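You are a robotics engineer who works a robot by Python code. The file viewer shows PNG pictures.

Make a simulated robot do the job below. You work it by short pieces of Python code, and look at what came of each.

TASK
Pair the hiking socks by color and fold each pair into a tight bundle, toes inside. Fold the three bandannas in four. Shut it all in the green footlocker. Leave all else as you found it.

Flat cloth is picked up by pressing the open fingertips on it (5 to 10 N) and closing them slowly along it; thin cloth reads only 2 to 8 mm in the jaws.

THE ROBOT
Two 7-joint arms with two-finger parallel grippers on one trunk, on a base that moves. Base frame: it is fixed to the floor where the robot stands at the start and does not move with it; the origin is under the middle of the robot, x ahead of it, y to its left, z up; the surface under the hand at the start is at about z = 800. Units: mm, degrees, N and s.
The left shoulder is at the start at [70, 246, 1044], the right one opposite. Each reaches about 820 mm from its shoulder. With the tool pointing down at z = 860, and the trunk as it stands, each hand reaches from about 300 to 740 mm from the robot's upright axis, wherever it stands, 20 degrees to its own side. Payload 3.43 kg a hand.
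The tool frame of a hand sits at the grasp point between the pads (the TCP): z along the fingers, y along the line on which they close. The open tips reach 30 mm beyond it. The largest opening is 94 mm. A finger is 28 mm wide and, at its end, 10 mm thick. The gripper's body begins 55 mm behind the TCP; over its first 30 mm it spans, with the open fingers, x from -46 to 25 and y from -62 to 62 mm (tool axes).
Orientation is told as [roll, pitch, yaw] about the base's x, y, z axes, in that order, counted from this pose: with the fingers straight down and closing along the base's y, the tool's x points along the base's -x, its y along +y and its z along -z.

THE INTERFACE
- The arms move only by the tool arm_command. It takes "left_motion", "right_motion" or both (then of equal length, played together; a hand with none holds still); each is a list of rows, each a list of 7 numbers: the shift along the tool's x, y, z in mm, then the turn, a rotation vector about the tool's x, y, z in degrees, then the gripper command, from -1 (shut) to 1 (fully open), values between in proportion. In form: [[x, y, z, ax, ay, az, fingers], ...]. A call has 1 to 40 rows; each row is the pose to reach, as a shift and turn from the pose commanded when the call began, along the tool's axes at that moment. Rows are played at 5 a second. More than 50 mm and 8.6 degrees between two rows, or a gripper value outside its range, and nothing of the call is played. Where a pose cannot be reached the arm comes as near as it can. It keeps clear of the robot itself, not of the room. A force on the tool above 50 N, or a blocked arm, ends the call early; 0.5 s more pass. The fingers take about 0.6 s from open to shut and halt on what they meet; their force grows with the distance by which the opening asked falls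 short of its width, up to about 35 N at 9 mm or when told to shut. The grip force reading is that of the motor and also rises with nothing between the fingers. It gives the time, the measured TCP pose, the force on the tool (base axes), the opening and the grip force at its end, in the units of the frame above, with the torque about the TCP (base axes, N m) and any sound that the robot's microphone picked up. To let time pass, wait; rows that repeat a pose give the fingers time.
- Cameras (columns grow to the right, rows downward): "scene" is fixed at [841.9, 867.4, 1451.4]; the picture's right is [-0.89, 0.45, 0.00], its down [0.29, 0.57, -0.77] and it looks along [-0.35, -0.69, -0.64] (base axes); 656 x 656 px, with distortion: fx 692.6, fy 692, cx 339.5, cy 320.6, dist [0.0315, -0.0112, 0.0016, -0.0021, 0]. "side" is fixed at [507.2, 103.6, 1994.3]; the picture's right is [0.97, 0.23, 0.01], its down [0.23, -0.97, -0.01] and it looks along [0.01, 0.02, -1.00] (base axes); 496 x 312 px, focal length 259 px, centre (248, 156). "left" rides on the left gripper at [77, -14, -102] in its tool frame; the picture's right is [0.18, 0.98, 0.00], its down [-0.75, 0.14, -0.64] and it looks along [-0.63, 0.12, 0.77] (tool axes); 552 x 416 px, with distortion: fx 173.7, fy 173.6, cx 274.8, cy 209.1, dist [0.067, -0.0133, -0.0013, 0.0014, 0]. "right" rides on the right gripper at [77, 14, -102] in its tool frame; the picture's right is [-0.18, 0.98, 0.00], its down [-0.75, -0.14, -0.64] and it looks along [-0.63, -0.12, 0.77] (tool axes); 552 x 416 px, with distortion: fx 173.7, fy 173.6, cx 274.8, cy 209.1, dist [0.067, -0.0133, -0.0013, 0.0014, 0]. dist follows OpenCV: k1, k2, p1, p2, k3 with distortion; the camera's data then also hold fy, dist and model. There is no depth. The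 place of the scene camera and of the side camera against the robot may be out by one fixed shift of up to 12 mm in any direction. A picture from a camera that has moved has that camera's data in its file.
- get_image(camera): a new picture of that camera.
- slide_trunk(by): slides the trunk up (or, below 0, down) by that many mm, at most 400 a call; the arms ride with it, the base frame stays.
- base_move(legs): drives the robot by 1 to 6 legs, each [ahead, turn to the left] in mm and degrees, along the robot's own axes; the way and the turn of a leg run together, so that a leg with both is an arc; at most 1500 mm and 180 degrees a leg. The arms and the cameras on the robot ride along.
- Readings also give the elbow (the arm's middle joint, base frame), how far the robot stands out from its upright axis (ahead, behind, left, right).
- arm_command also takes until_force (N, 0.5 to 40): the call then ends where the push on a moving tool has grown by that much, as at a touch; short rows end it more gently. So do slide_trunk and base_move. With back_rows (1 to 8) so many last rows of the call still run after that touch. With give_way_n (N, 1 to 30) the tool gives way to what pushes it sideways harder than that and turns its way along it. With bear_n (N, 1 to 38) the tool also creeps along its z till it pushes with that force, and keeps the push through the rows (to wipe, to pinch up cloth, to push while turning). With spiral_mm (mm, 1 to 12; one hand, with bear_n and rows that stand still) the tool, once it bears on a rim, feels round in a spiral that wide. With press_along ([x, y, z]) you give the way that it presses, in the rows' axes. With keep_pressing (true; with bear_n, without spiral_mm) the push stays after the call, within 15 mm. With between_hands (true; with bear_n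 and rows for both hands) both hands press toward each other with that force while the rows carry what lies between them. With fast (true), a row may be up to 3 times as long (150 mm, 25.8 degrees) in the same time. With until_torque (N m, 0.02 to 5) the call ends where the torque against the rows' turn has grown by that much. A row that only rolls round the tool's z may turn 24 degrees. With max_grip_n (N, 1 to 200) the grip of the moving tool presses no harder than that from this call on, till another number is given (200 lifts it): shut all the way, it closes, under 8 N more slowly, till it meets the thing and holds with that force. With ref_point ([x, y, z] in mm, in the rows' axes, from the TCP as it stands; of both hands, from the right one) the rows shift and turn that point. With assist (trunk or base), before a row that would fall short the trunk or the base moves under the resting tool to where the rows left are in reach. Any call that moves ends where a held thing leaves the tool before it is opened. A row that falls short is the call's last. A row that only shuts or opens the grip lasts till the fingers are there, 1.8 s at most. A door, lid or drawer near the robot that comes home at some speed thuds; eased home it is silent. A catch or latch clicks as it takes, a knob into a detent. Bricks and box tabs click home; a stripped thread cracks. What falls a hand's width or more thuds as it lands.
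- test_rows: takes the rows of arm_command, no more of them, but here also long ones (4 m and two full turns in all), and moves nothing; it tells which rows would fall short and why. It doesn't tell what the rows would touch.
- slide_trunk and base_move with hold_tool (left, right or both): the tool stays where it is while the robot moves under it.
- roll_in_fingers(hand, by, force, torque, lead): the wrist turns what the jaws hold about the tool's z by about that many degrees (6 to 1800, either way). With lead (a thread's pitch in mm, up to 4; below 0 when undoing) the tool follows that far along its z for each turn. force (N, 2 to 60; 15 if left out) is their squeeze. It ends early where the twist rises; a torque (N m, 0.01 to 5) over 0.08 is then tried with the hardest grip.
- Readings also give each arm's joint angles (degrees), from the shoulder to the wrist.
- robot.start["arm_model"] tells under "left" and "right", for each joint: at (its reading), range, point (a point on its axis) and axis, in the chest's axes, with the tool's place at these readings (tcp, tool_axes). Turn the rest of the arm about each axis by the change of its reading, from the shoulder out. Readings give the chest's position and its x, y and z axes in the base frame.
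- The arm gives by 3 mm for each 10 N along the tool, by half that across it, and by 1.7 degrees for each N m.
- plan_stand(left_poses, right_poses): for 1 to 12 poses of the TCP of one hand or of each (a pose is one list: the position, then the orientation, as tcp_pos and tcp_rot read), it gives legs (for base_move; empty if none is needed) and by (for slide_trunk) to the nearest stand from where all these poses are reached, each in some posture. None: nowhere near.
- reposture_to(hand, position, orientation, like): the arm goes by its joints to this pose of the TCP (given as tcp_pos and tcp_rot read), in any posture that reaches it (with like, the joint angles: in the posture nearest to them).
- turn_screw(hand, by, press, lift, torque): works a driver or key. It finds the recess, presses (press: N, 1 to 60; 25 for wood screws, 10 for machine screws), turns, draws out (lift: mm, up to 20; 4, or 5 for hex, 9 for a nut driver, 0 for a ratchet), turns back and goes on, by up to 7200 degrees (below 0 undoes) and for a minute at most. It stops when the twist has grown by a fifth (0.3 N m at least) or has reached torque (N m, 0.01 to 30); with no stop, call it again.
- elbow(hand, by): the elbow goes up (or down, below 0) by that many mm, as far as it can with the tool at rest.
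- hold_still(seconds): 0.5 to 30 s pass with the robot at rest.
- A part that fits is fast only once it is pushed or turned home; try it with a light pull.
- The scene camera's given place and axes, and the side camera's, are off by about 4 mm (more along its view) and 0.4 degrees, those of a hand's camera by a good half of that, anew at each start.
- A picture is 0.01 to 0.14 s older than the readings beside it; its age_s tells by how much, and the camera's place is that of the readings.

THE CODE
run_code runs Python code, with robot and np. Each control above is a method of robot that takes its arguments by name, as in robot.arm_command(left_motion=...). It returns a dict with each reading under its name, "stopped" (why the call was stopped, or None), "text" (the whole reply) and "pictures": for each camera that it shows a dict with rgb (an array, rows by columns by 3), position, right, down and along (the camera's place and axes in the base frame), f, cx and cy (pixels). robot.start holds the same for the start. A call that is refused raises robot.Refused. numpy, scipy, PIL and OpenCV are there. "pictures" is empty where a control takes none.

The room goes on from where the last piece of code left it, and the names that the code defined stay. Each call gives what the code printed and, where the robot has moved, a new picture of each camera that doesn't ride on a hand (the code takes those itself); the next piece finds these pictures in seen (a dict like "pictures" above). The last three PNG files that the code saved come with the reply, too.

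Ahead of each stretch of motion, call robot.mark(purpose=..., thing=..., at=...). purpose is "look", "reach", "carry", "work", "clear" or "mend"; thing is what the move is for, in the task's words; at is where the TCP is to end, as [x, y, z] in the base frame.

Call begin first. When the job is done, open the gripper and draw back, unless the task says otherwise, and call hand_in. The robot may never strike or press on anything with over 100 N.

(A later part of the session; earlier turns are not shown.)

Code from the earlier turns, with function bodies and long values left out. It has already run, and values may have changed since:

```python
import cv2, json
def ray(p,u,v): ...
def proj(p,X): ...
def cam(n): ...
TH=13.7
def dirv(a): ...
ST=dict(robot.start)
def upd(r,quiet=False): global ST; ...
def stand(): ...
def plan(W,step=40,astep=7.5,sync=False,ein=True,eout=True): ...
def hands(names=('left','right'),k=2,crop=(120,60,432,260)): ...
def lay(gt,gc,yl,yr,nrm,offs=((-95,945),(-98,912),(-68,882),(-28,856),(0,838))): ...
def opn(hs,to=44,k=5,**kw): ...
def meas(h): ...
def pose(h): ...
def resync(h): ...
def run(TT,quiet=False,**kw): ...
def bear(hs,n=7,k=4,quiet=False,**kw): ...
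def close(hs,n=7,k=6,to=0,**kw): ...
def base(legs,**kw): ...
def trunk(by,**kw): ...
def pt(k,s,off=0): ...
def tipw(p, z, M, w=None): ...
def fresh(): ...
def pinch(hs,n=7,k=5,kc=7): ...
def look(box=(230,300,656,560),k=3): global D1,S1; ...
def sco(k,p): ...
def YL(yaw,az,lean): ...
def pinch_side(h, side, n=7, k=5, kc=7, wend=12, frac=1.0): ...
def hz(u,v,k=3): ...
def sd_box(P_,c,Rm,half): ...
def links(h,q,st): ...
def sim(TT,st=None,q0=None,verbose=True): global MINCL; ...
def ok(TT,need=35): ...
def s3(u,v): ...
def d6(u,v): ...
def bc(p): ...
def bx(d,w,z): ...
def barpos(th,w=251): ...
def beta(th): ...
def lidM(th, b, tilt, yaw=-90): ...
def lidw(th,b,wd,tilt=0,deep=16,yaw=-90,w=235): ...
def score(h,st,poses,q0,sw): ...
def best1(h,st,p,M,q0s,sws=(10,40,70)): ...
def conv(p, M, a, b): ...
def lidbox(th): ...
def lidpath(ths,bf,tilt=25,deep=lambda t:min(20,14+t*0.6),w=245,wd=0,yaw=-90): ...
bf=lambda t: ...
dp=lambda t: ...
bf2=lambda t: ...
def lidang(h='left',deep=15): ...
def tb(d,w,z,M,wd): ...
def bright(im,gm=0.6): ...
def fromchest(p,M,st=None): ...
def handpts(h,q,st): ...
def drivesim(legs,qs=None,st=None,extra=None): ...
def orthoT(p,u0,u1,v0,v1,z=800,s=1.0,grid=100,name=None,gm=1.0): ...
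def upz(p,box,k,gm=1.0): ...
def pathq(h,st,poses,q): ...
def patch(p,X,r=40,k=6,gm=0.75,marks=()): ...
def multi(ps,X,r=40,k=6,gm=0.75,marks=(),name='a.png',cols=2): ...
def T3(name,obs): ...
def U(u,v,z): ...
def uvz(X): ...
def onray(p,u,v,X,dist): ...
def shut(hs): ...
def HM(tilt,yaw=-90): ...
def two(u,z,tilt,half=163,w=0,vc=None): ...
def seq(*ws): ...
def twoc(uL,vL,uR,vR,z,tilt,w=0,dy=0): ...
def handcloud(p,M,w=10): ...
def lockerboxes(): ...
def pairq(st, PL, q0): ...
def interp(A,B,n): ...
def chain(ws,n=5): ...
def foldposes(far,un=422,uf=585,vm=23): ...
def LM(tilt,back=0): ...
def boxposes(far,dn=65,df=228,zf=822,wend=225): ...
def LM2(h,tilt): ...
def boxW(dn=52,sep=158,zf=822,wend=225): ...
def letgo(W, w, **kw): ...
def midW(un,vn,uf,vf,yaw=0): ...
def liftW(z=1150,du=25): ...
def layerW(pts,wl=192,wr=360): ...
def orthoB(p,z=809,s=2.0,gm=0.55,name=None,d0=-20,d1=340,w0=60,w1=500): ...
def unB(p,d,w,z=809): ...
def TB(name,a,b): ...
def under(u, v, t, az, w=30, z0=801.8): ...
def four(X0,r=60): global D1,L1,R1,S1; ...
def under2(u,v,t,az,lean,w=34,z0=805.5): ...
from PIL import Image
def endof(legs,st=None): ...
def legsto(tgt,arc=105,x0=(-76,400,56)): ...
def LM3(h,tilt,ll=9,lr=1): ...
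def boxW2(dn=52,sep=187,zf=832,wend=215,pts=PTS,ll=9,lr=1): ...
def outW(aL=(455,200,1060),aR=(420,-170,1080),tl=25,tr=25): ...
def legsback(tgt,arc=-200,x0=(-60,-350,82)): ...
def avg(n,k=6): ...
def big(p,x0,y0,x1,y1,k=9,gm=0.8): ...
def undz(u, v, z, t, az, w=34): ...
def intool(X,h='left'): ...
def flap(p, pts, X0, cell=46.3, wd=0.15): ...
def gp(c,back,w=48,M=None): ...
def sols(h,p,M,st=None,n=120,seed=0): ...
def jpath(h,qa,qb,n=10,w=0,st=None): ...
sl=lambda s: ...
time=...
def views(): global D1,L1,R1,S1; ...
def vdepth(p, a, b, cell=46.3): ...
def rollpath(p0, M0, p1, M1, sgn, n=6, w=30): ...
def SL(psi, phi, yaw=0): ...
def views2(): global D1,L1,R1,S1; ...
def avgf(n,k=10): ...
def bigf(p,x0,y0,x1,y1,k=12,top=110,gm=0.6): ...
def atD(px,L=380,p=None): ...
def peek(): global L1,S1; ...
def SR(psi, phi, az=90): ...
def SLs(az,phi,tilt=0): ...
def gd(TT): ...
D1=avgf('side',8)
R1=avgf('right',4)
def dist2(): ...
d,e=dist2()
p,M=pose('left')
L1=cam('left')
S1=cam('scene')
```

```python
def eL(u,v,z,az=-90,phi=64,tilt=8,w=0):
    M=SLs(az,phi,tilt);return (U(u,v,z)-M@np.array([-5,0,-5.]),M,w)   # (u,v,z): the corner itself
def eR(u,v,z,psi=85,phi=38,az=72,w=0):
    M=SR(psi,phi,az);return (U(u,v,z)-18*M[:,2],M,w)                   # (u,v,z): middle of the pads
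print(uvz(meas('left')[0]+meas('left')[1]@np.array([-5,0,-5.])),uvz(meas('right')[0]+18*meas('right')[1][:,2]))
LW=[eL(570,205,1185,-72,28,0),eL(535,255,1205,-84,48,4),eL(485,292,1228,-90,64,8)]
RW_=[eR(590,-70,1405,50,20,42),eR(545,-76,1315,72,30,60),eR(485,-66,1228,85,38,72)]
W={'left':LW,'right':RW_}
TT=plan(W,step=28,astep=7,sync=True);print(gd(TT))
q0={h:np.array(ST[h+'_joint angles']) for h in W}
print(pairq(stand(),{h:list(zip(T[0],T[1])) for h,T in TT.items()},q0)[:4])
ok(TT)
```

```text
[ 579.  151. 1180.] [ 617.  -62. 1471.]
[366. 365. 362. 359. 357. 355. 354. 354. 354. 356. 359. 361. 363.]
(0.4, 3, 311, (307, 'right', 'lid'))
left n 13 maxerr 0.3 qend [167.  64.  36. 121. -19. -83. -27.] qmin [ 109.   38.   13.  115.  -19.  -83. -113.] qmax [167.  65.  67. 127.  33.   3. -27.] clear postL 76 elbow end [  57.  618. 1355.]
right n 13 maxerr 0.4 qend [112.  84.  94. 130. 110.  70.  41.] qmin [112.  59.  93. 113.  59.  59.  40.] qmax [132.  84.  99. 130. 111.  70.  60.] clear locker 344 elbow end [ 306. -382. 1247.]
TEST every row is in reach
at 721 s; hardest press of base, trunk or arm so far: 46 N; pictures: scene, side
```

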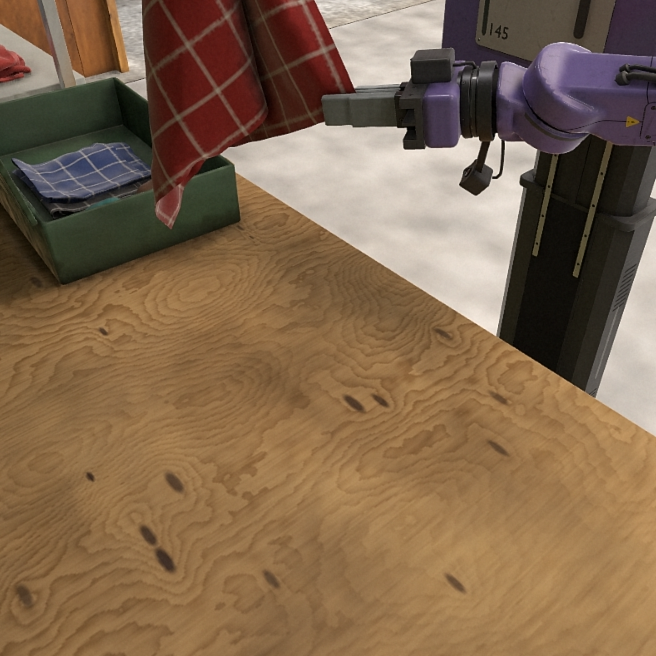

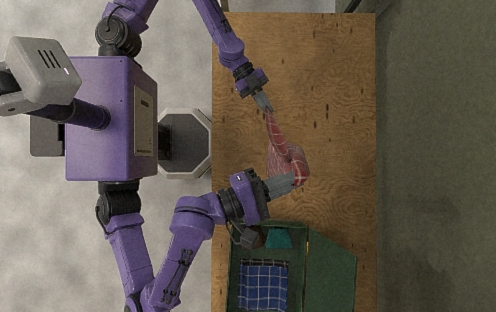

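```python
LW=[eL(570,205,1185,-72,28,0),eL(535,255,1200,-84,48,4),eL(492,292,1215,-90,64,8)]
RW_=[eR(592,-70,1402,50,20,42),eR(550,-76,1310,72,30,62),eR(492,-66,1215,85,36,76)]
W={'left':LW,'right':RW_}
TT=plan(W,step=28,astep=7,sync=True);print(gd(TT))
if ok(TT):
    robot.mark(purpose='work',thing='red bandanna, spread it between both hands',at=[float(x) for x in W['left'][-1][0]])
    run(TT);time.sleep(1.0)
    look((200,0,656,420),3);hands(k=2,crop=(60,0,492,360))
```

```text
[366. 364. 361. 358. 356. 354. 353. 353. 354. 355. 357. 359. 361. 363.]
left n 14 maxerr 0.2 qend [167.  63.  33. 121. -20. -80. -30.] qmin [ 108.   36.   12.  115.  -20.  -80. -113.] qmax [167.  65.  68. 127.  33.   3. -30.] clear postL 76 elbow end [  60.  615. 1361.]
right n 14 maxerr 0.5 qend [108.  83.  92. 128. 114.  68.  32.] qmin [108.  59.  92. 113.  58.  58.  32.] qmax [132.  83.  98. 128. 114.  68.  60.] clear locker 340 elbow end [ 309. -381. 1244.]
TEST every row is in reach
t 727.1 stopped: None base [55.2, 101.2, 14.0] chest [56.3, 102.7, 1223.5]
  left [409.7, 402.0, 1207.9] [9.0, -25.9, -80.1] F [0.5, 0.9, 0.0] w 4.3 gf 34.7 q [169.5, 60.7, 29.3, 121.6, -19.1, -77.5, -32.4] el [57.0, 610.0, 1371.0]
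  right [492.7, 37.0, 1225.5] [-54.2, 4.3, -177.7] F [0.9, 0.4, 0.7] w 1.8 gf 35.1 q [109.5, 84.1, 91.2, 128.5, 114.2, 67.3, 32.6] el [306.0, -382.0, 1244.1]
  > left joints allow a turn about the tool's z of: [150.0, -200.0]
  > right joints allow a turn about the tool's z of: [140.0, -200.0]
  > hardest press of base, trunk or arm so far: 46 N
  > stops so far: 1
at 729 s; hardest press of base, trunk or arm so far: 46 N; pictures: scene, side, z.png, h.png
```

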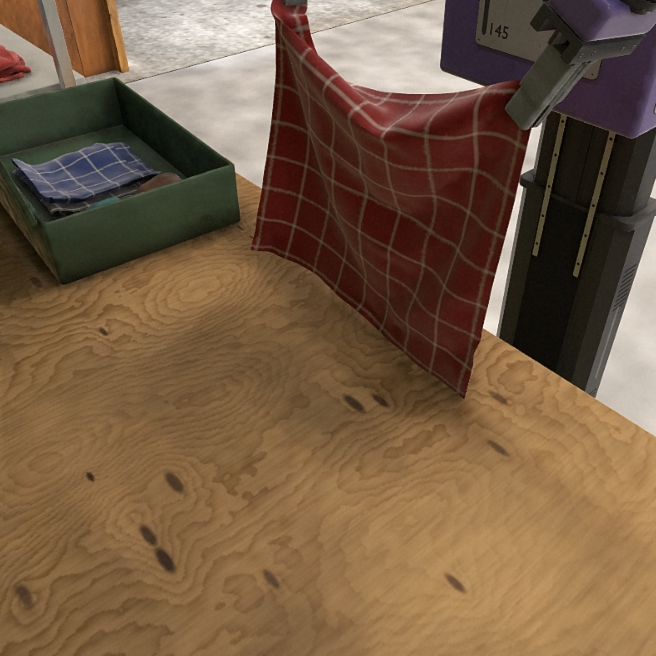

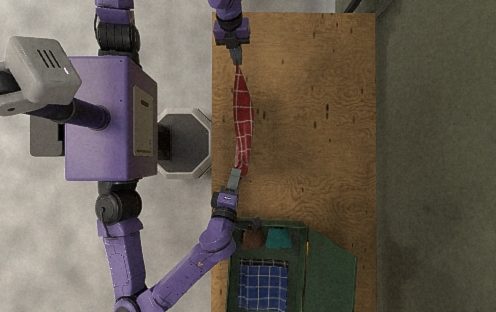

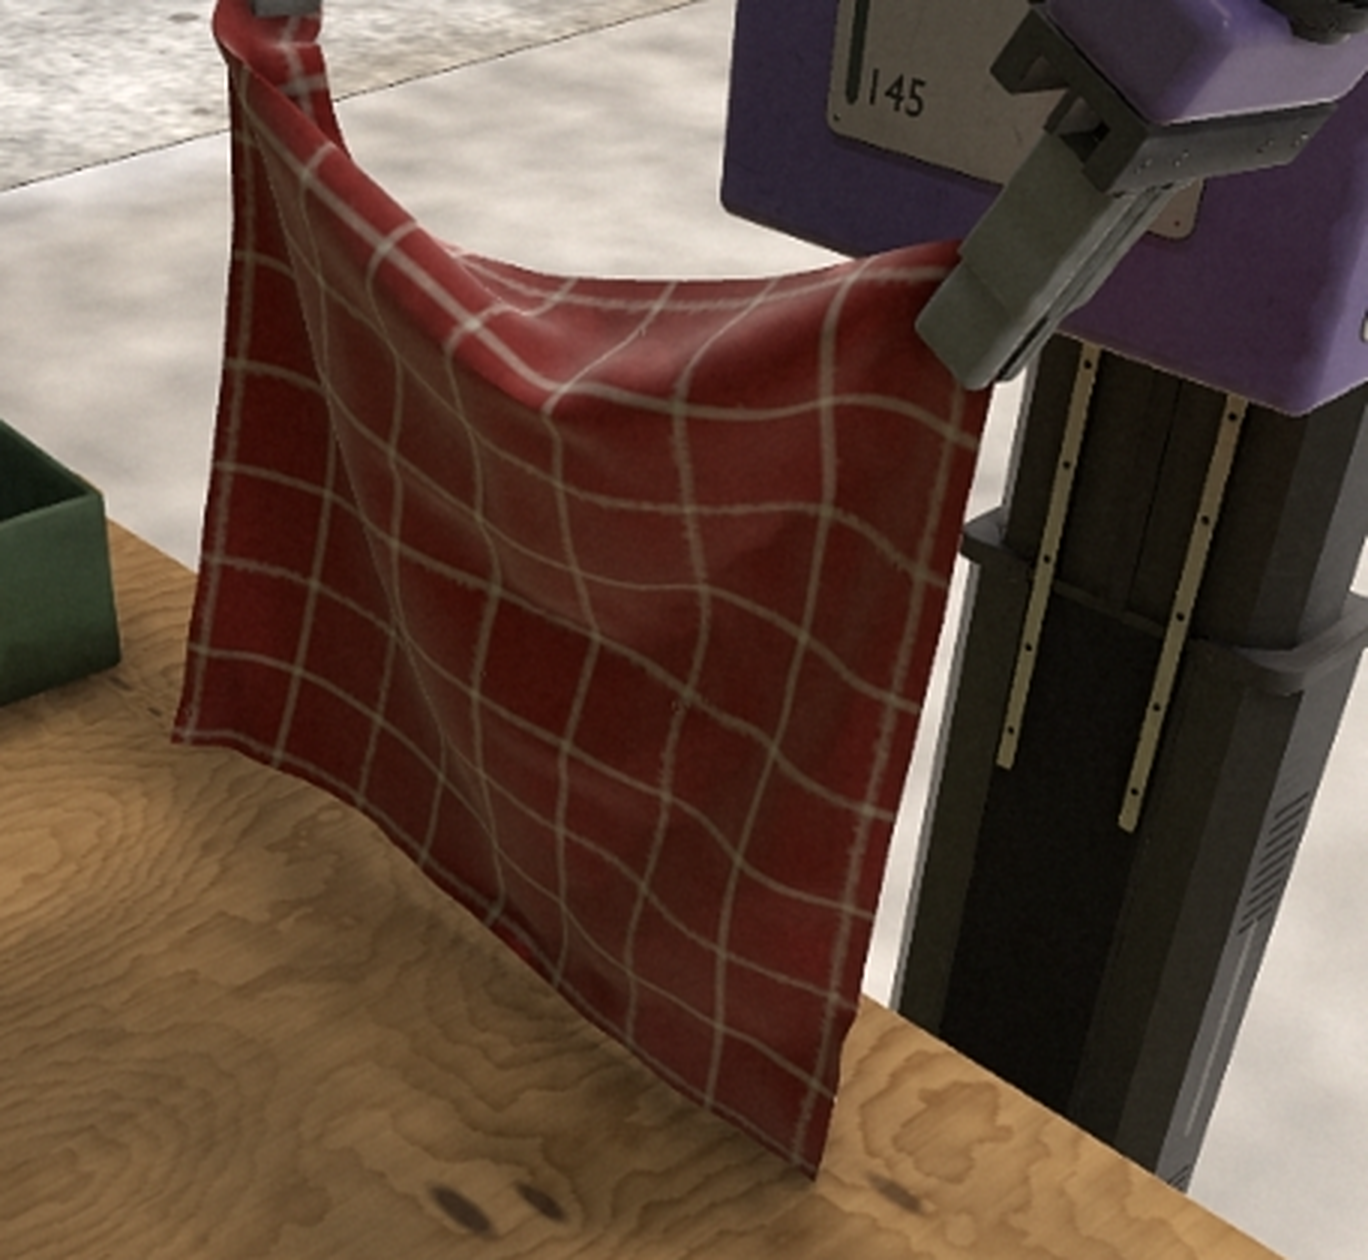

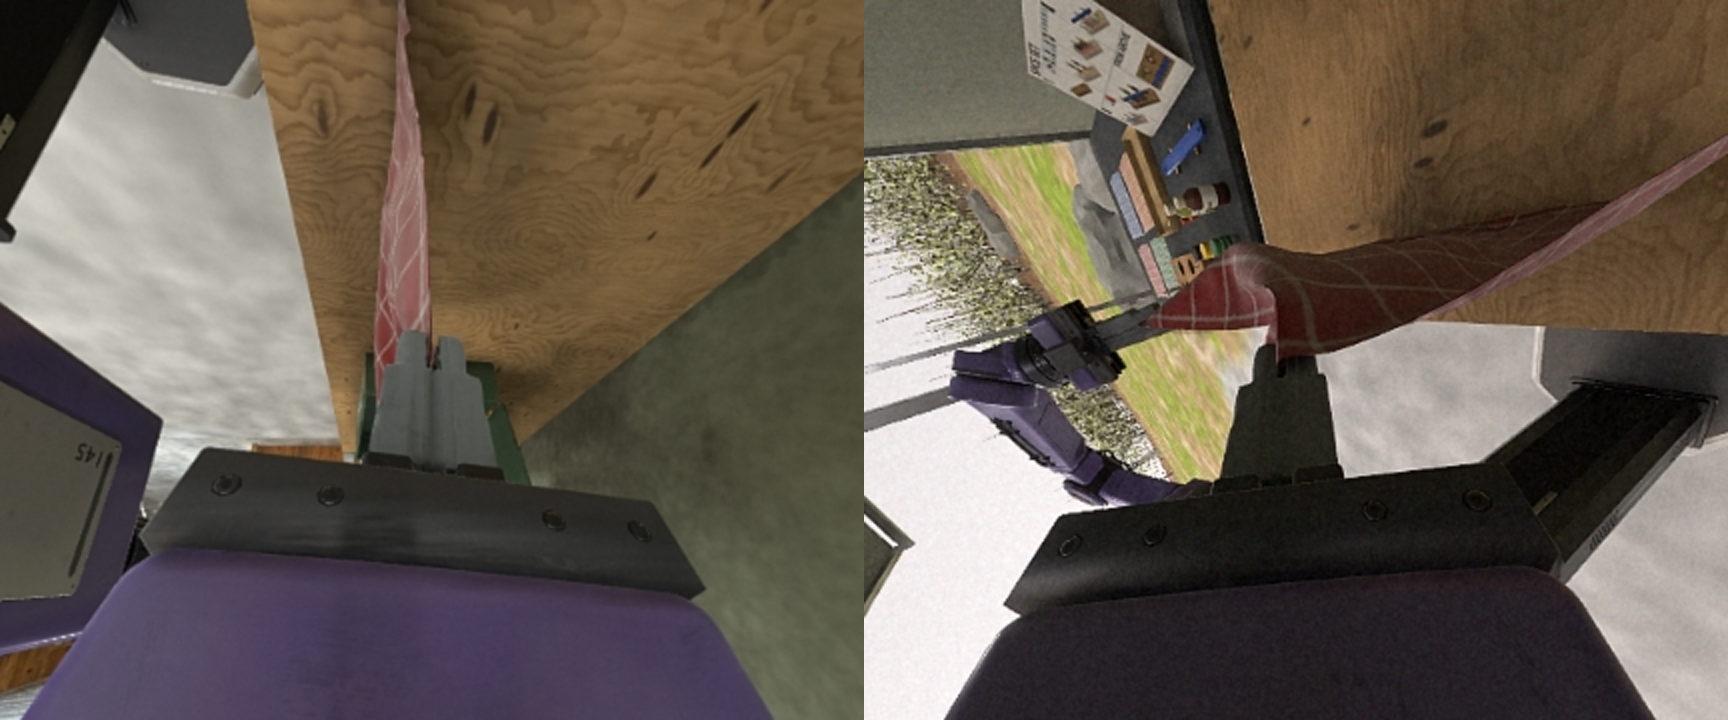

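```python
S1=cam('scene');D1=avg('side',3);L1=cam('left');R1=cam('right')
Image.fromarray(np.hstack([big(S1,240,0,560,410,3,0.6),cv2.resize(big(D1,215,50,275,190,8,0.7),(527,1230))])).save('a.png')
def onplane(p,px,u0):
    r=ray(p,*px);n=np.r_[dirv(TH),0];t=(u0-n@p['position'])/(n@r);return uvz(p['position']+t*r)
for px in((467,397),(252,249),(517,81),(522,147),(365,320)):
    print(px,[onplane(S1,px,u) for u in(480,492,505)])
```

```text
(467, 397) [array([480., 259., 787.]), array([492., 267., 801.]), array([505., 276., 817.])]
(252, 249) [array([ 480., -230.,  773.]), array([ 492., -210.,  788.]), array([ 505., -190.,  804.])]
(517, 81) [array([ 480.,  258., 1203.]), array([ 492.,  266., 1209.]), array([ 505.,  275., 1214.])]
(522, 147) [array([ 480.,  275., 1144.]), array([ 492.,  283., 1151.]), array([ 505.,  292., 1158.])]
(365, 320) [array([480.,  60., 794.]), array([492.,  73., 808.]), array([505.,  87., 824.])]
at 733 s; hardest press of base, trunk or arm so far: 46 N; pictures: a.png
```

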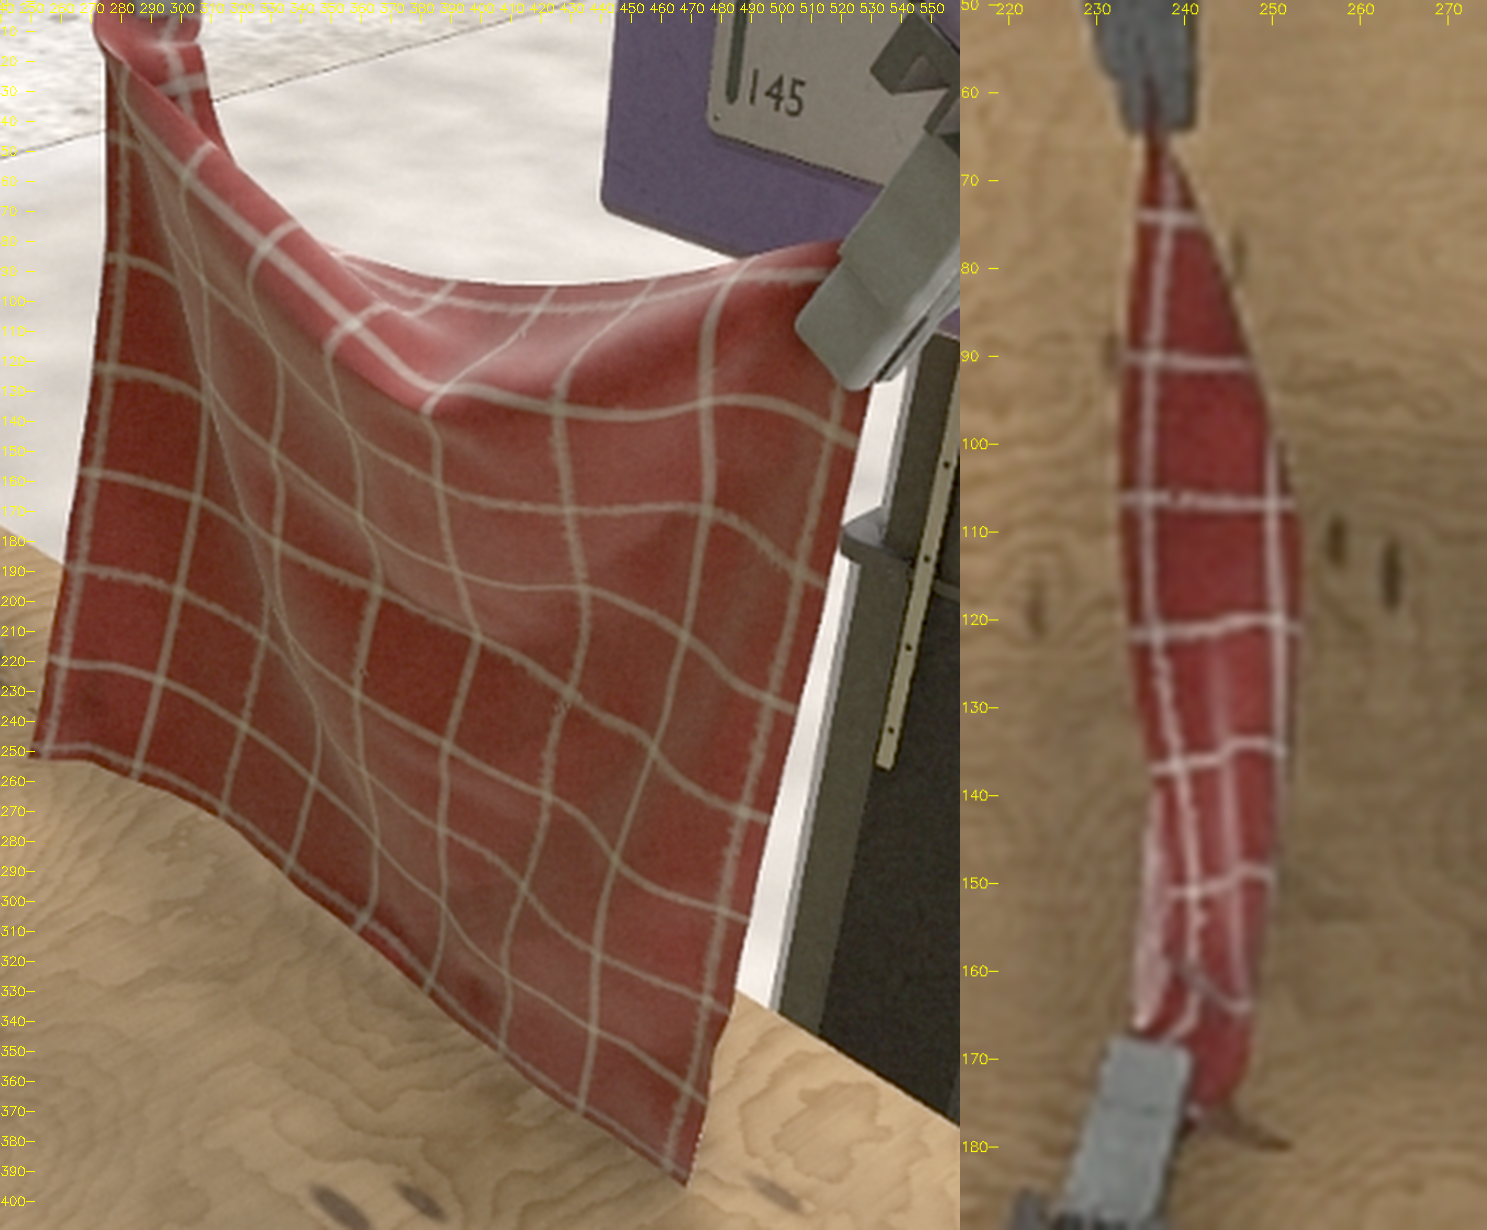

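```python
T3('brc',[(S1,250,250),(D1,251,179.5)])
def EE(u,z,tilt,psi,phi,az,vL=304,vR=-79,phiL=64,uR=None,zR=None):
    return {'left':eL(u,vL,z,-90,phiL,tilt),'right':eR(u if uR is None else uR,vR,z if zR is None else zR,psi,phi,az)}
W0=seq(EE(482,1232,8,85,38,80))
W1=seq(EE(530,1203,10,85,38,76),EE(588,1162,13,83,40,68),EE(652,1110,17,80,41,58),EE(712,1052,22,77,42,50),EE(768,988,28,74,43,42),EE(816,916,35,72,43,36))
TT=plan({h:W0[h]+W1[h] for h in W0},step=30,astep=7,sync=True);print(gd(TT))
q0={h:np.array(ST[h+'_joint angles']) for h in W0}
print(pairq(stand(),{h:list(zip(T[0],T[1])) for h,T in TT.items()},q0)[:4])
ok(TT)
```

```text
brc uv [ 548. -118.] z 857.5 [4.7, 4.7]
[379. 390. 388. 387. 387. 388. 387. 387. 388. 388. 388. 388. 387. 388. 388. 388. 388. 388. 388.]
(0.5, 3, 333, (87, 'right', 'lid'))
left n 19 maxerr 0.5 qend [ 83.  26.  65.  43. -29. -37. -99.] qmin [ 83.  26.  36.  43. -34. -87. -99.] qmax [167.  67.  65. 122. -20. -36. -26.] clear postL 89 elbow end [ 299.  525. 1177.]
right n 19 maxerr 0.3 qend [79. 34. 78. 61. 96. 28. 48.] qmin [79. 34. 76. 61. 93. 28. 26.] qmax [111.  83.  93. 126. 115.  76.  53.] clear lid 120 elbow end [ 460. -191. 1170.]
TEST every row is in reach
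at 736 s; hardest press of base, trunk or arm so far: 46 N; pictures: scene, side
```

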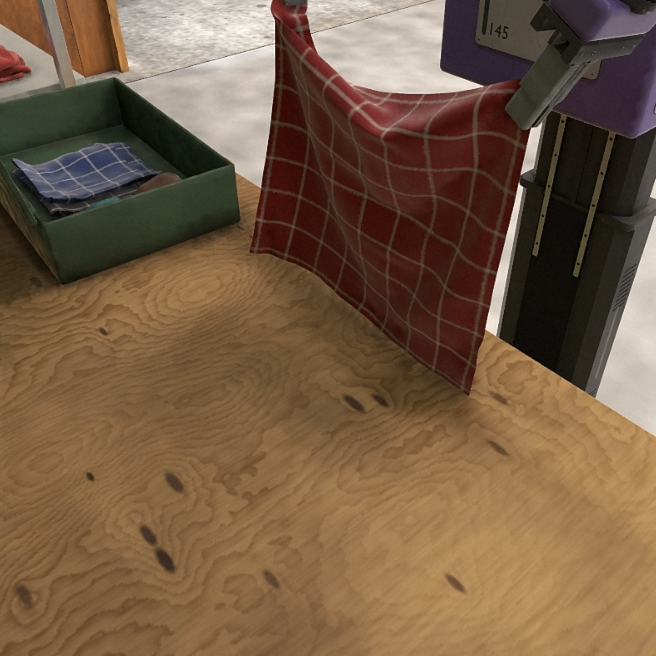

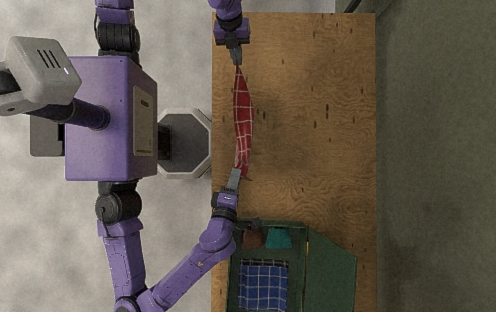

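```python
S1=cam('scene');D1=avg('side',2)
Image.fromarray(np.hstack([big(S1,330,60,540,160,6,0.6),cv2.resize(big(D1,222,60,262,160,6,0.7),(240,600))])).save('a.png')
P=[T3('t%d'%i,[(S1,*a),(D1,*b)]) for i,(a,b) in enumerate((((484,91),(238.3,74.3)),((451,100),(236.7,90)),((420,103),(236,106)),((386,100),(236.5,121.3))))]
print([round(np.linalg.norm(a-b),1) for a,b in zip(P[:-1],P[1:])])
P=[T3('m%d'%i,[(S1,*a),(D1,*b)]) for i,(a,b) in enumerate((((385,129),(250,107)),((357,108),(251,120.5))))]
print([round(np.linalg.norm(a-b),1) for a,b in zip(P[:-1],P[1:])])
```

```text
t0 uv [499. 237.] z 1193.2 [1.4, 1.4]
t1 uv [493. 195.] z 1170.2 [1.7, 1.7]
t2 uv [489. 148.] z 1151.8 [0.6, 0.6]
t3 uv [491.  99.] z 1140.8 [1.2, 1.2]
[np.float64(48.9), np.float64(50.2), np.float64(49.9)]
m0 uv [536. 147.] z 1136.5 [2.1, 2.1]
m1 uv [538. 102.] z 1145.2 [0.2, 0.2]
[np.float64(45.7)]
at 739 s; hardest press of base, trunk or arm so far: 46 N; pictures: a.png
```

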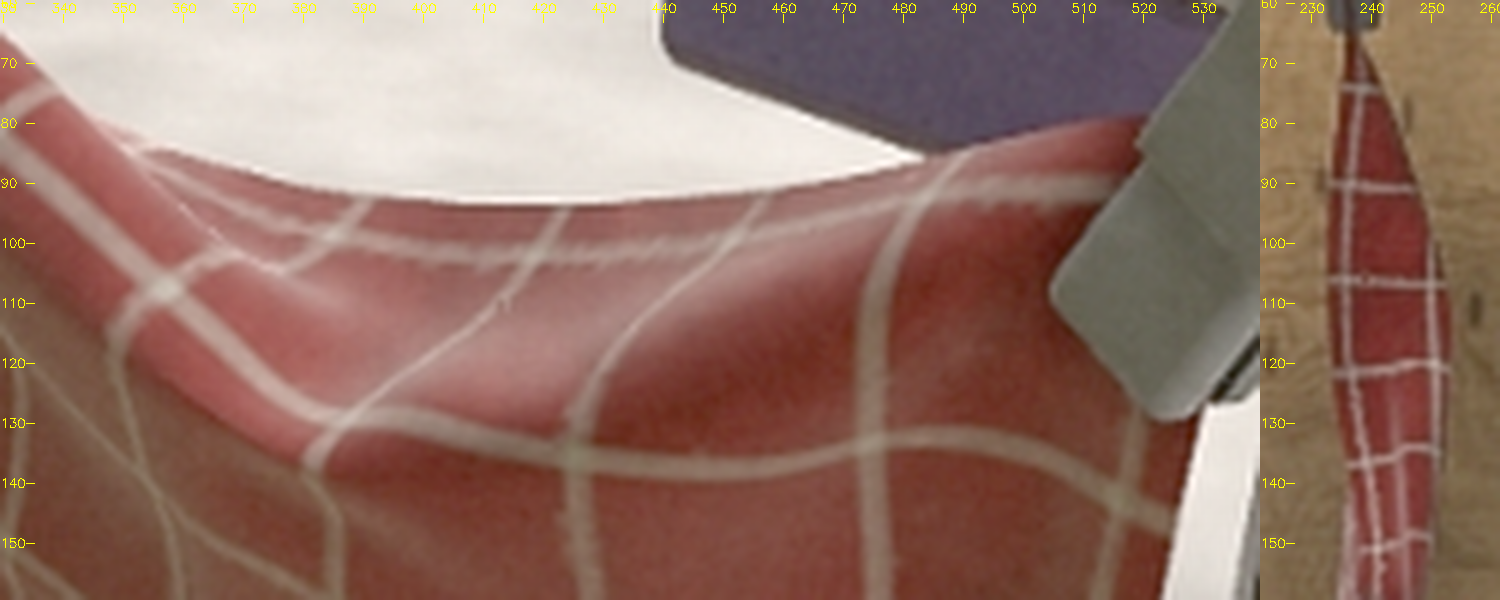

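```python
W0=seq(EE(484,1234,8,85,38,80,vL=306,vR=-80))
TT=plan(W0,step=12,astep=7,sync=True)
if ok(TT):
    run(TT);time.sleep(1.0)
    S1=cam('scene');D1=avg('side',2)
    Image.fromarray(np.hstack([big(S1,240,0,560,410,3,0.6),cv2.resize(big(D1,215,50,275,190,8,0.7),(527,1230))])).save('a.png')
```

```text
left n 4 maxerr 0.2 qend [167.  67.  37. 121. -19. -88. -25.] qmin [167.  64.  34. 121. -20. -88. -29.] qmax [167.  67.  37. 121. -19. -81. -25.] clear postL 138 elbow end [  52.  624. 1342.]
right n 4 maxerr 0.3 qend [112.  83.  93. 124. 115.  77.  26.] qmin [110.  83.  92. 124. 114.  70.  26.] qmax [112.  83.  93. 127. 115.  77.  31.] clear locker 341 elbow end [ 311. -380. 1249.]
TEST every row is in reach
t 743.5 stopped: None base [55.2, 101.2, 14.0] chest [56.0, 102.9, 1224.1]
  left [397.8, 414.0, 1227.1] [9.0, -25.9, -80.1] F [1.3, 0.7, -0.2] w 4.3 gf 35.5 q [168.8, 66.7, 34.4, 120.9, -18.9, -86.5, -26.5] el [50.0, 622.0, 1347.0]
  right [489.1, 22.7, 1245.4] [-52.0, 4.3, -173.3] F [1.3, 0.7, -0.4] w 1.8 gf 35.3 q [111.7, 83.1, 92.9, 124.9, 114.9, 76.7, 26.2] el [309.0, -381.0, 1249.0]
  > left joints allow a turn about the tool's z of: [160.0, -200.0]
  > right joints allow a turn about the tool's z of: [140.0, -200.0]
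  > hardest press of base, trunk or arm so far: 46 N
  > stops so far: 1
at 745 s; hardest press of base, trunk or arm so far: 46 N; pictures: scene, side, a.png
```

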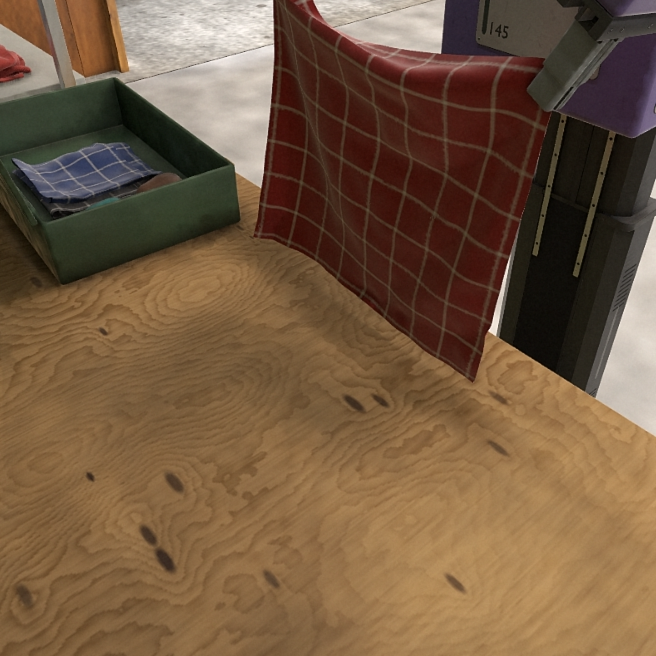

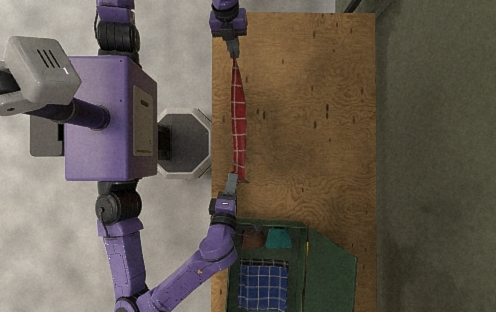

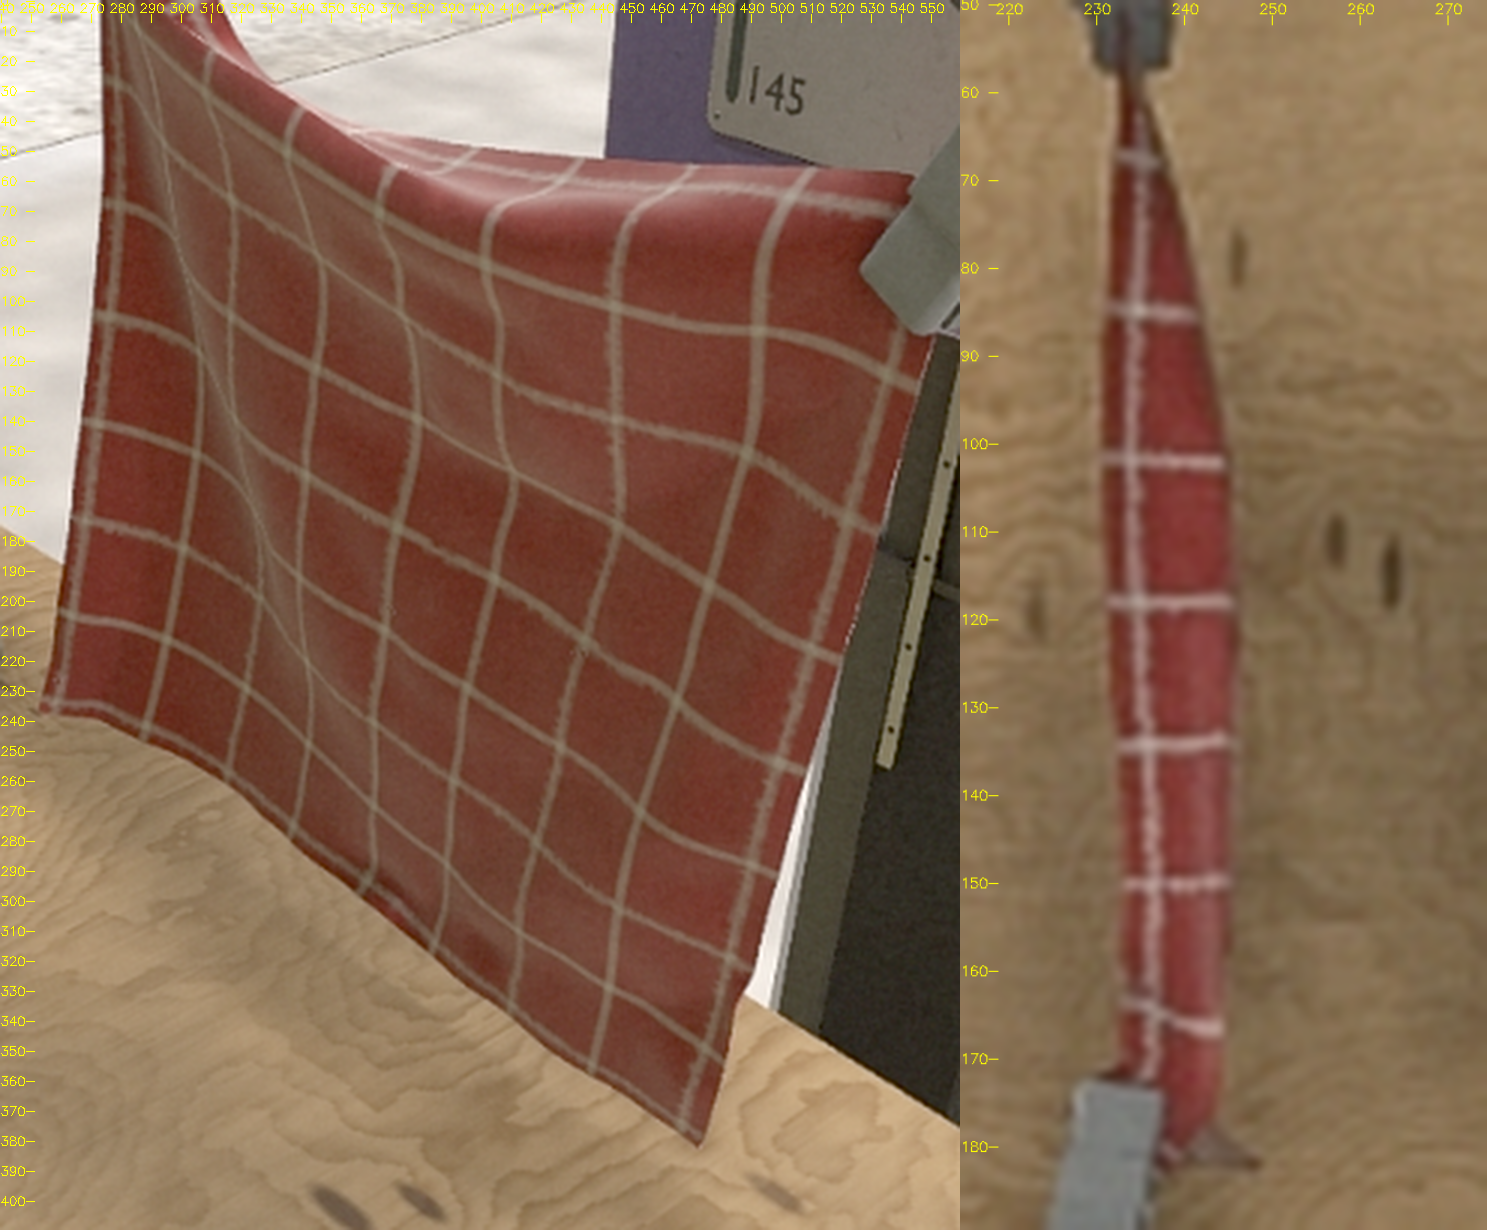

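```python
def E2(u,z,tilt,psi,phi,az,du,dz): return EE(u,z,tilt,psi,phi,az,vL=307,vR=-80,uR=u+du,zR=z+dz)
W1=seq(E2(500,1224,9,85,38,78,0,-22),E2(538,1204,10,85,38,75,-1,-25),E2(592,1166,13,83,40,68,-4,-24),E2(656,1114,17,80,41,58,-7,-21),E2(716,1056,22,77,42,50,-11,-17),E2(772,992,28,74,43,42,-15,-12),E2(820,918,35,72,43,36,-20,-6))
TT=plan(W1,step=28,astep=7,sync=True);print(gd(TT))
q0={h:np.array(ST[h+'_joint angles']) for h in W1}
print(pairq(stand(),{h:list(zip(T[0],T[1])) for h,T in TT.items()},q0)[:4])
def top2(u0=440,u1=880,v0=-170,v1=380,z=802):
    global S1,D1
    S1=cam('scene');D1=avg('side',3)
    Image.fromarray(np.hstack([orthoT(S1,u0,u1,v0,v1,z=z,s=1.7,grid=50,gm=0.7),orthoT(D1,u0,u1,v0,v1,z=z,s=1.7,grid=50,gm=0.7)])).save('o.png')
if ok(TT):
    robot.mark(purpose='work',thing='red bandanna, lay it out flat',at=[float(x) for x in W1['left'][-1][0]])
    run(TT);top2()
```

```text
[391. 392. 392. 392. 392. 392. 392. 392. 392. 392. 392. 392. 392. 392. 392. 392. 392. 392. 392. 392.]
(0.3, 3, 344, (87, 'right', 'lid'))
left n 20 maxerr 0.3 qend [  82.   25.   66.   41.  -28.  -38. -100.] qmin [  82.   25.   36.   41.  -33.  -86. -100.] qmax [167.  67.  66. 120. -20. -38. -27.] clear postL 90 elbow end [ 302.  520. 1175.]
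right n 20 maxerr 0.3 qend [80. 36. 76. 67. 93. 25. 54.] qmin [80. 36. 75. 67. 91. 25. 26.] qmax [110.  83.  92. 125. 114.  75.  56.] clear lid 129 elbow end [ 457. -205. 1175.]
TEST every row is in reach
t 753.5 stopped: None base [55.2, 101.2, 14.0] chest [56.1, 102.8, 1223.1]
  left [726.6, 494.7, 912.3] [38.1, -21.2, -91.9] F [1.0, -0.2, -0.3] w 4.3 gf 35.1 q [81.9, 26.1, 67.3, 41.5, -30.1, -37.9, -98.8] el [300.0, 523.0, 1174.0]
  right [787.8, 101.9, 926.5] [-45.7, 13.1, 152.0] F [0.0, 1.4, 0.5] w 1.8 gf 35.4 q [80.5, 36.7, 76.2, 67.4, 91.7, 25.7, 55.5] el [457.0, -206.0, 1175.0]
  > left joints allow a turn about the tool's z of: [80.0, -300.0]
  > right joints allow a turn about the tool's z of: [150.0, -220.0]
  > hardest press of base, trunk or arm so far: 46 N
  > stops so far: 1
at 754 s; hardest press of base, trunk or arm so far: 46 N; pictures: scene, side, o.png
```

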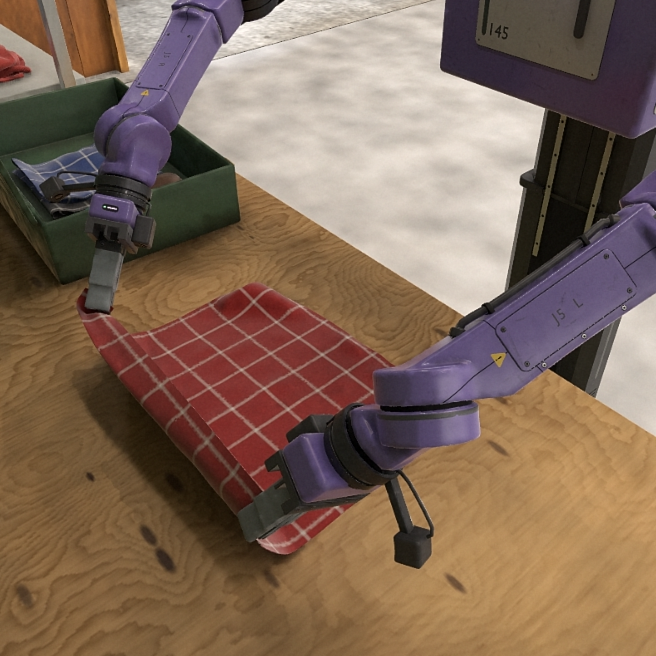

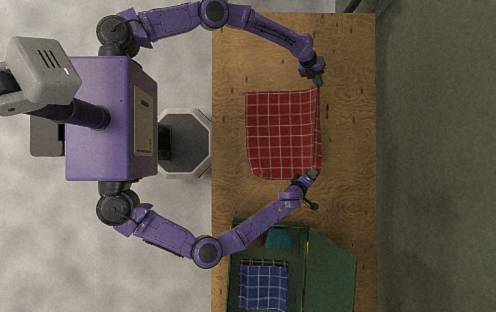

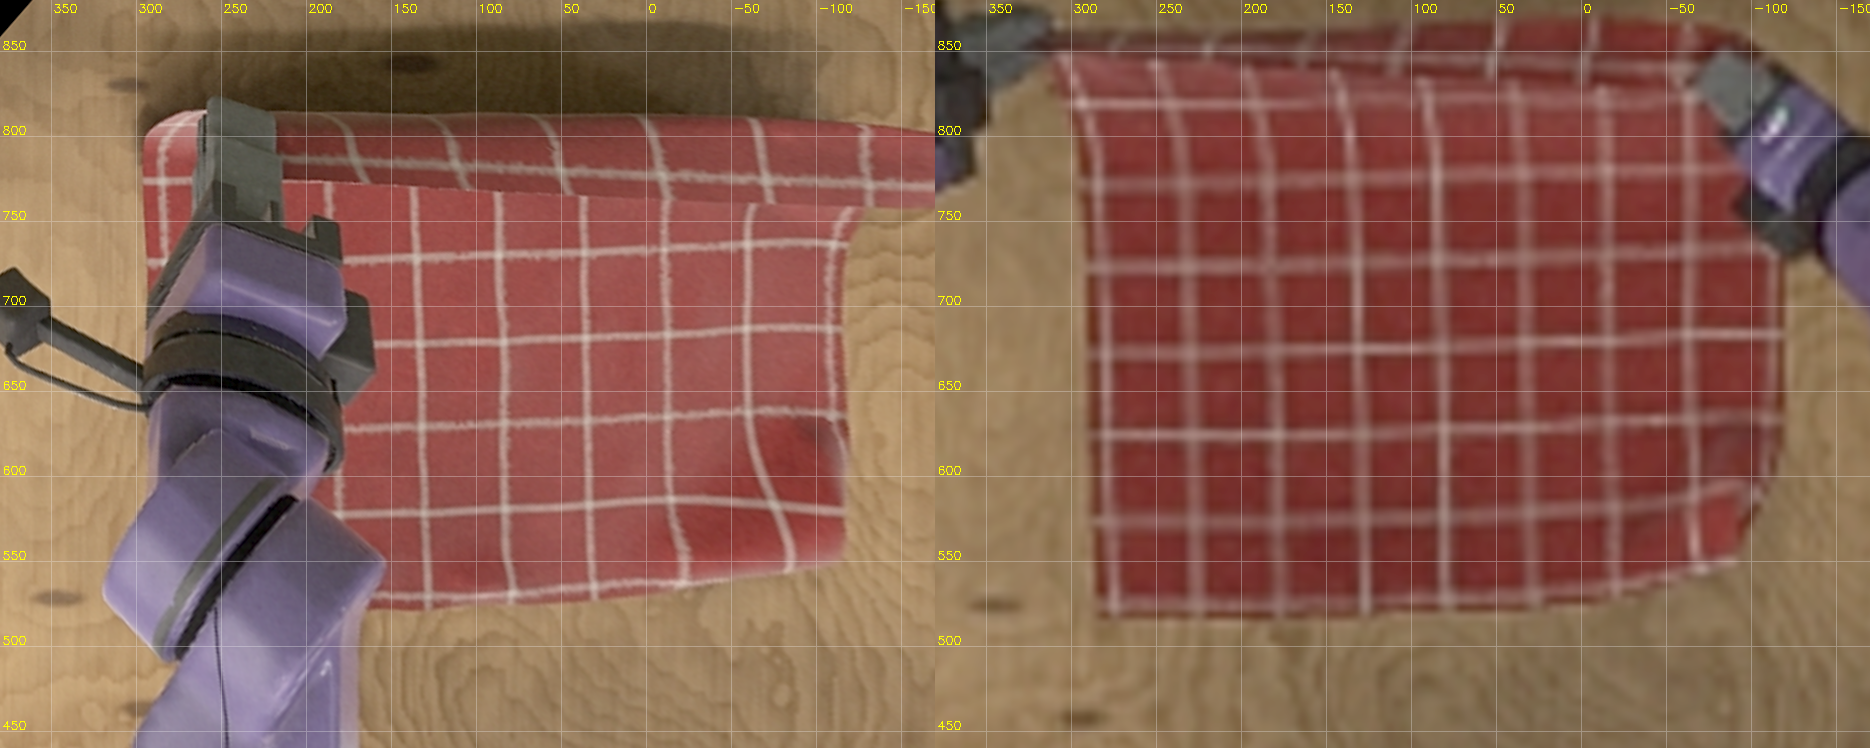

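```python
import inspect
top2(460,900,-200,380)
hands()
print(stand(),[(h,uvz(meas(h)[0]).round(0)) for h in('left','right')])
```

```text
(56.1, 102.8, np.float64(13.94035452821372), 1223.1) [('left', array([823., 309., 912.])), ('right', array([790., -88., 926.]))]
at 758 s; hardest press of base, trunk or arm so far: 46 N; pictures: o.png, h.png
```

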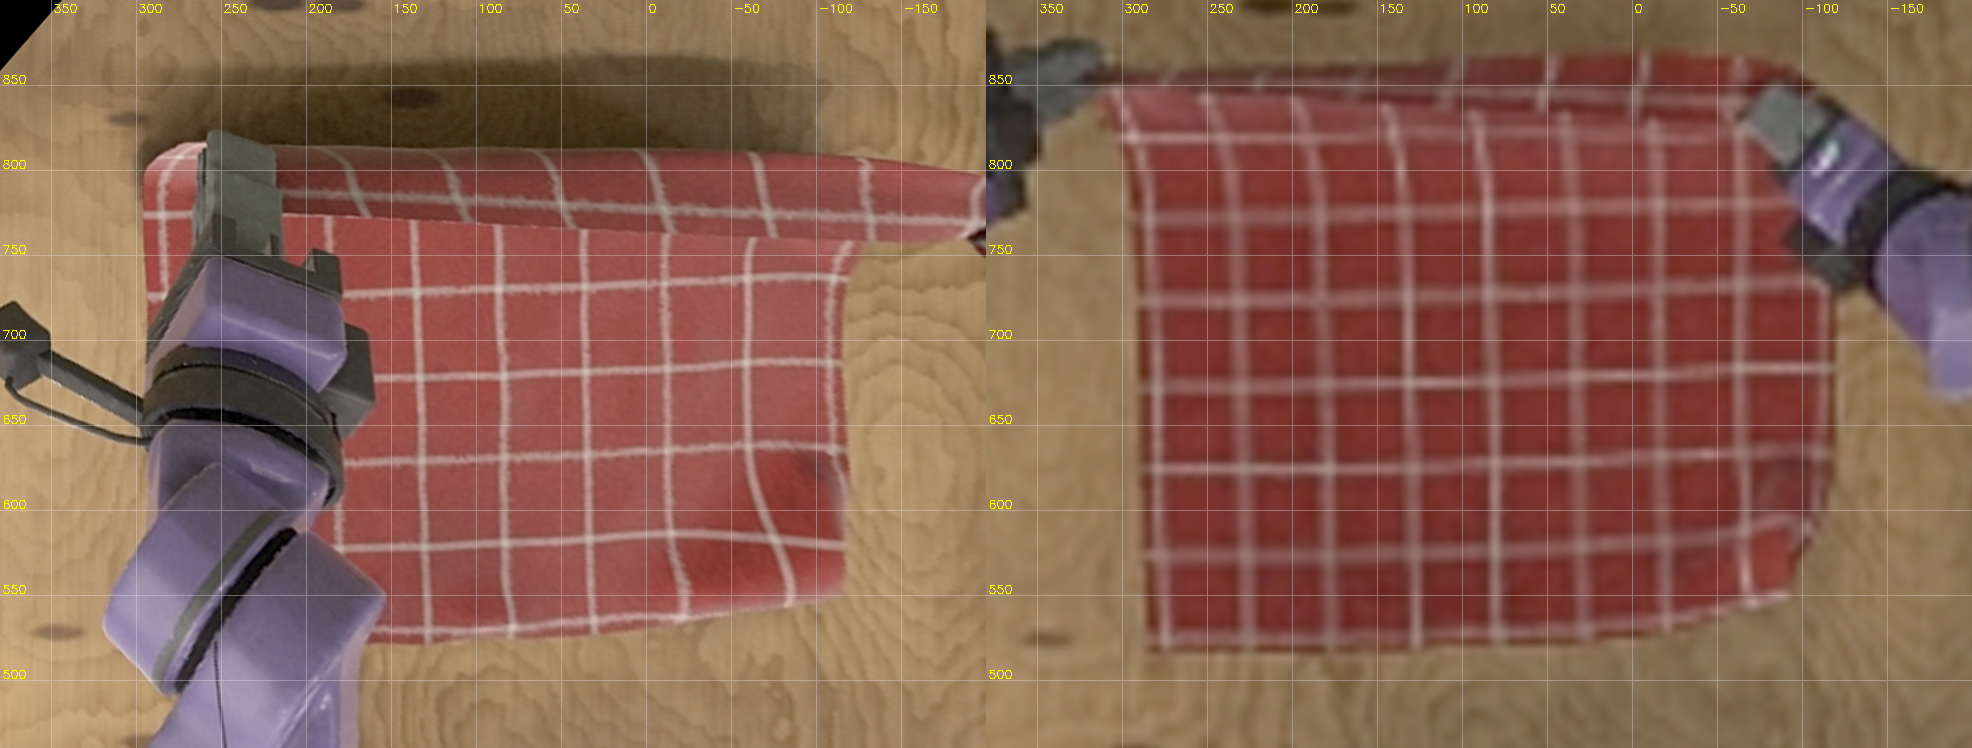

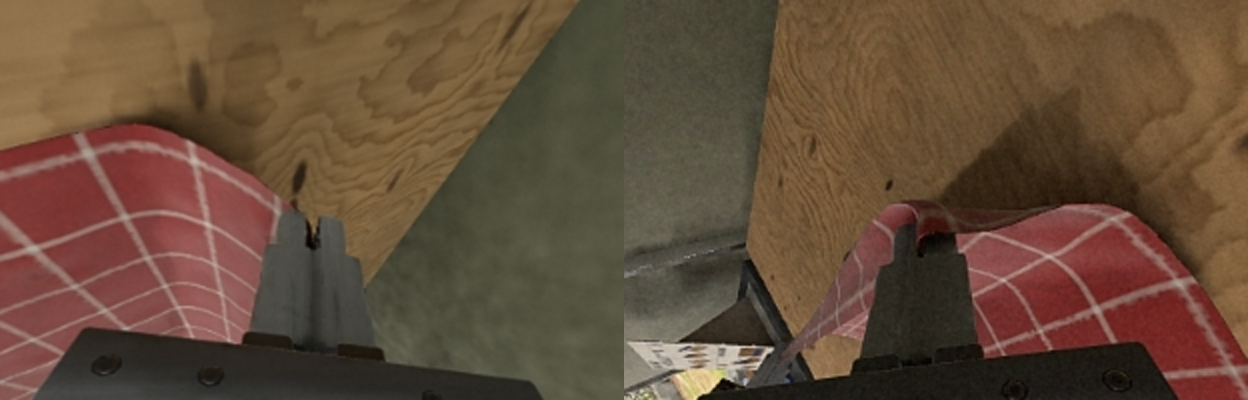

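```python
S1=avg('scene',4);D1=avg('side',6);L1=avg('left',3);R1=avg('right',3)
X0=U(570,-90,810)
print(proj(S1,X0),proj(D1,X0),proj(L1,X0),proj(R1,X0))
def pt(p,X,r,k):
    u,v=[int(x) for x in proj(p,X)];im=np.pad(p['rgb'],((200,200),(200,200),(0,0)))[v+200-r:v+200+r,u+200-r:u+200+r]
    return cv2.resize(bright(im,0.7),(k,k),interpolation=cv2.INTER_CUBIC)
Image.fromarray(np.hstack([pt(S1,X0,45,800),pt(D1,X0,22,800)])).save('a.png')
Image.fromarray(np.hstack([cv2.resize(bright(L1['rgb'],0.7),None,fx=1.7,fy=1.7),cv2.resize(bright(R1['rgb'],0.7),None,fx=1.7,fy=1.7)])).save('h.png')
Image.fromarray(cv2.resize(S1['rgb'],None,fx=1.6,fy=1.6)).save('z.png')
```

```text
(array(254.4), array(289.1)) (array(256.4), array(173.2)) (array(136.9), array(280.4)) (array(464.5), array(357.3))
at 763 s; hardest press of base, trunk or arm so far: 46 N; pictures: a.png, h.png, z.png
```

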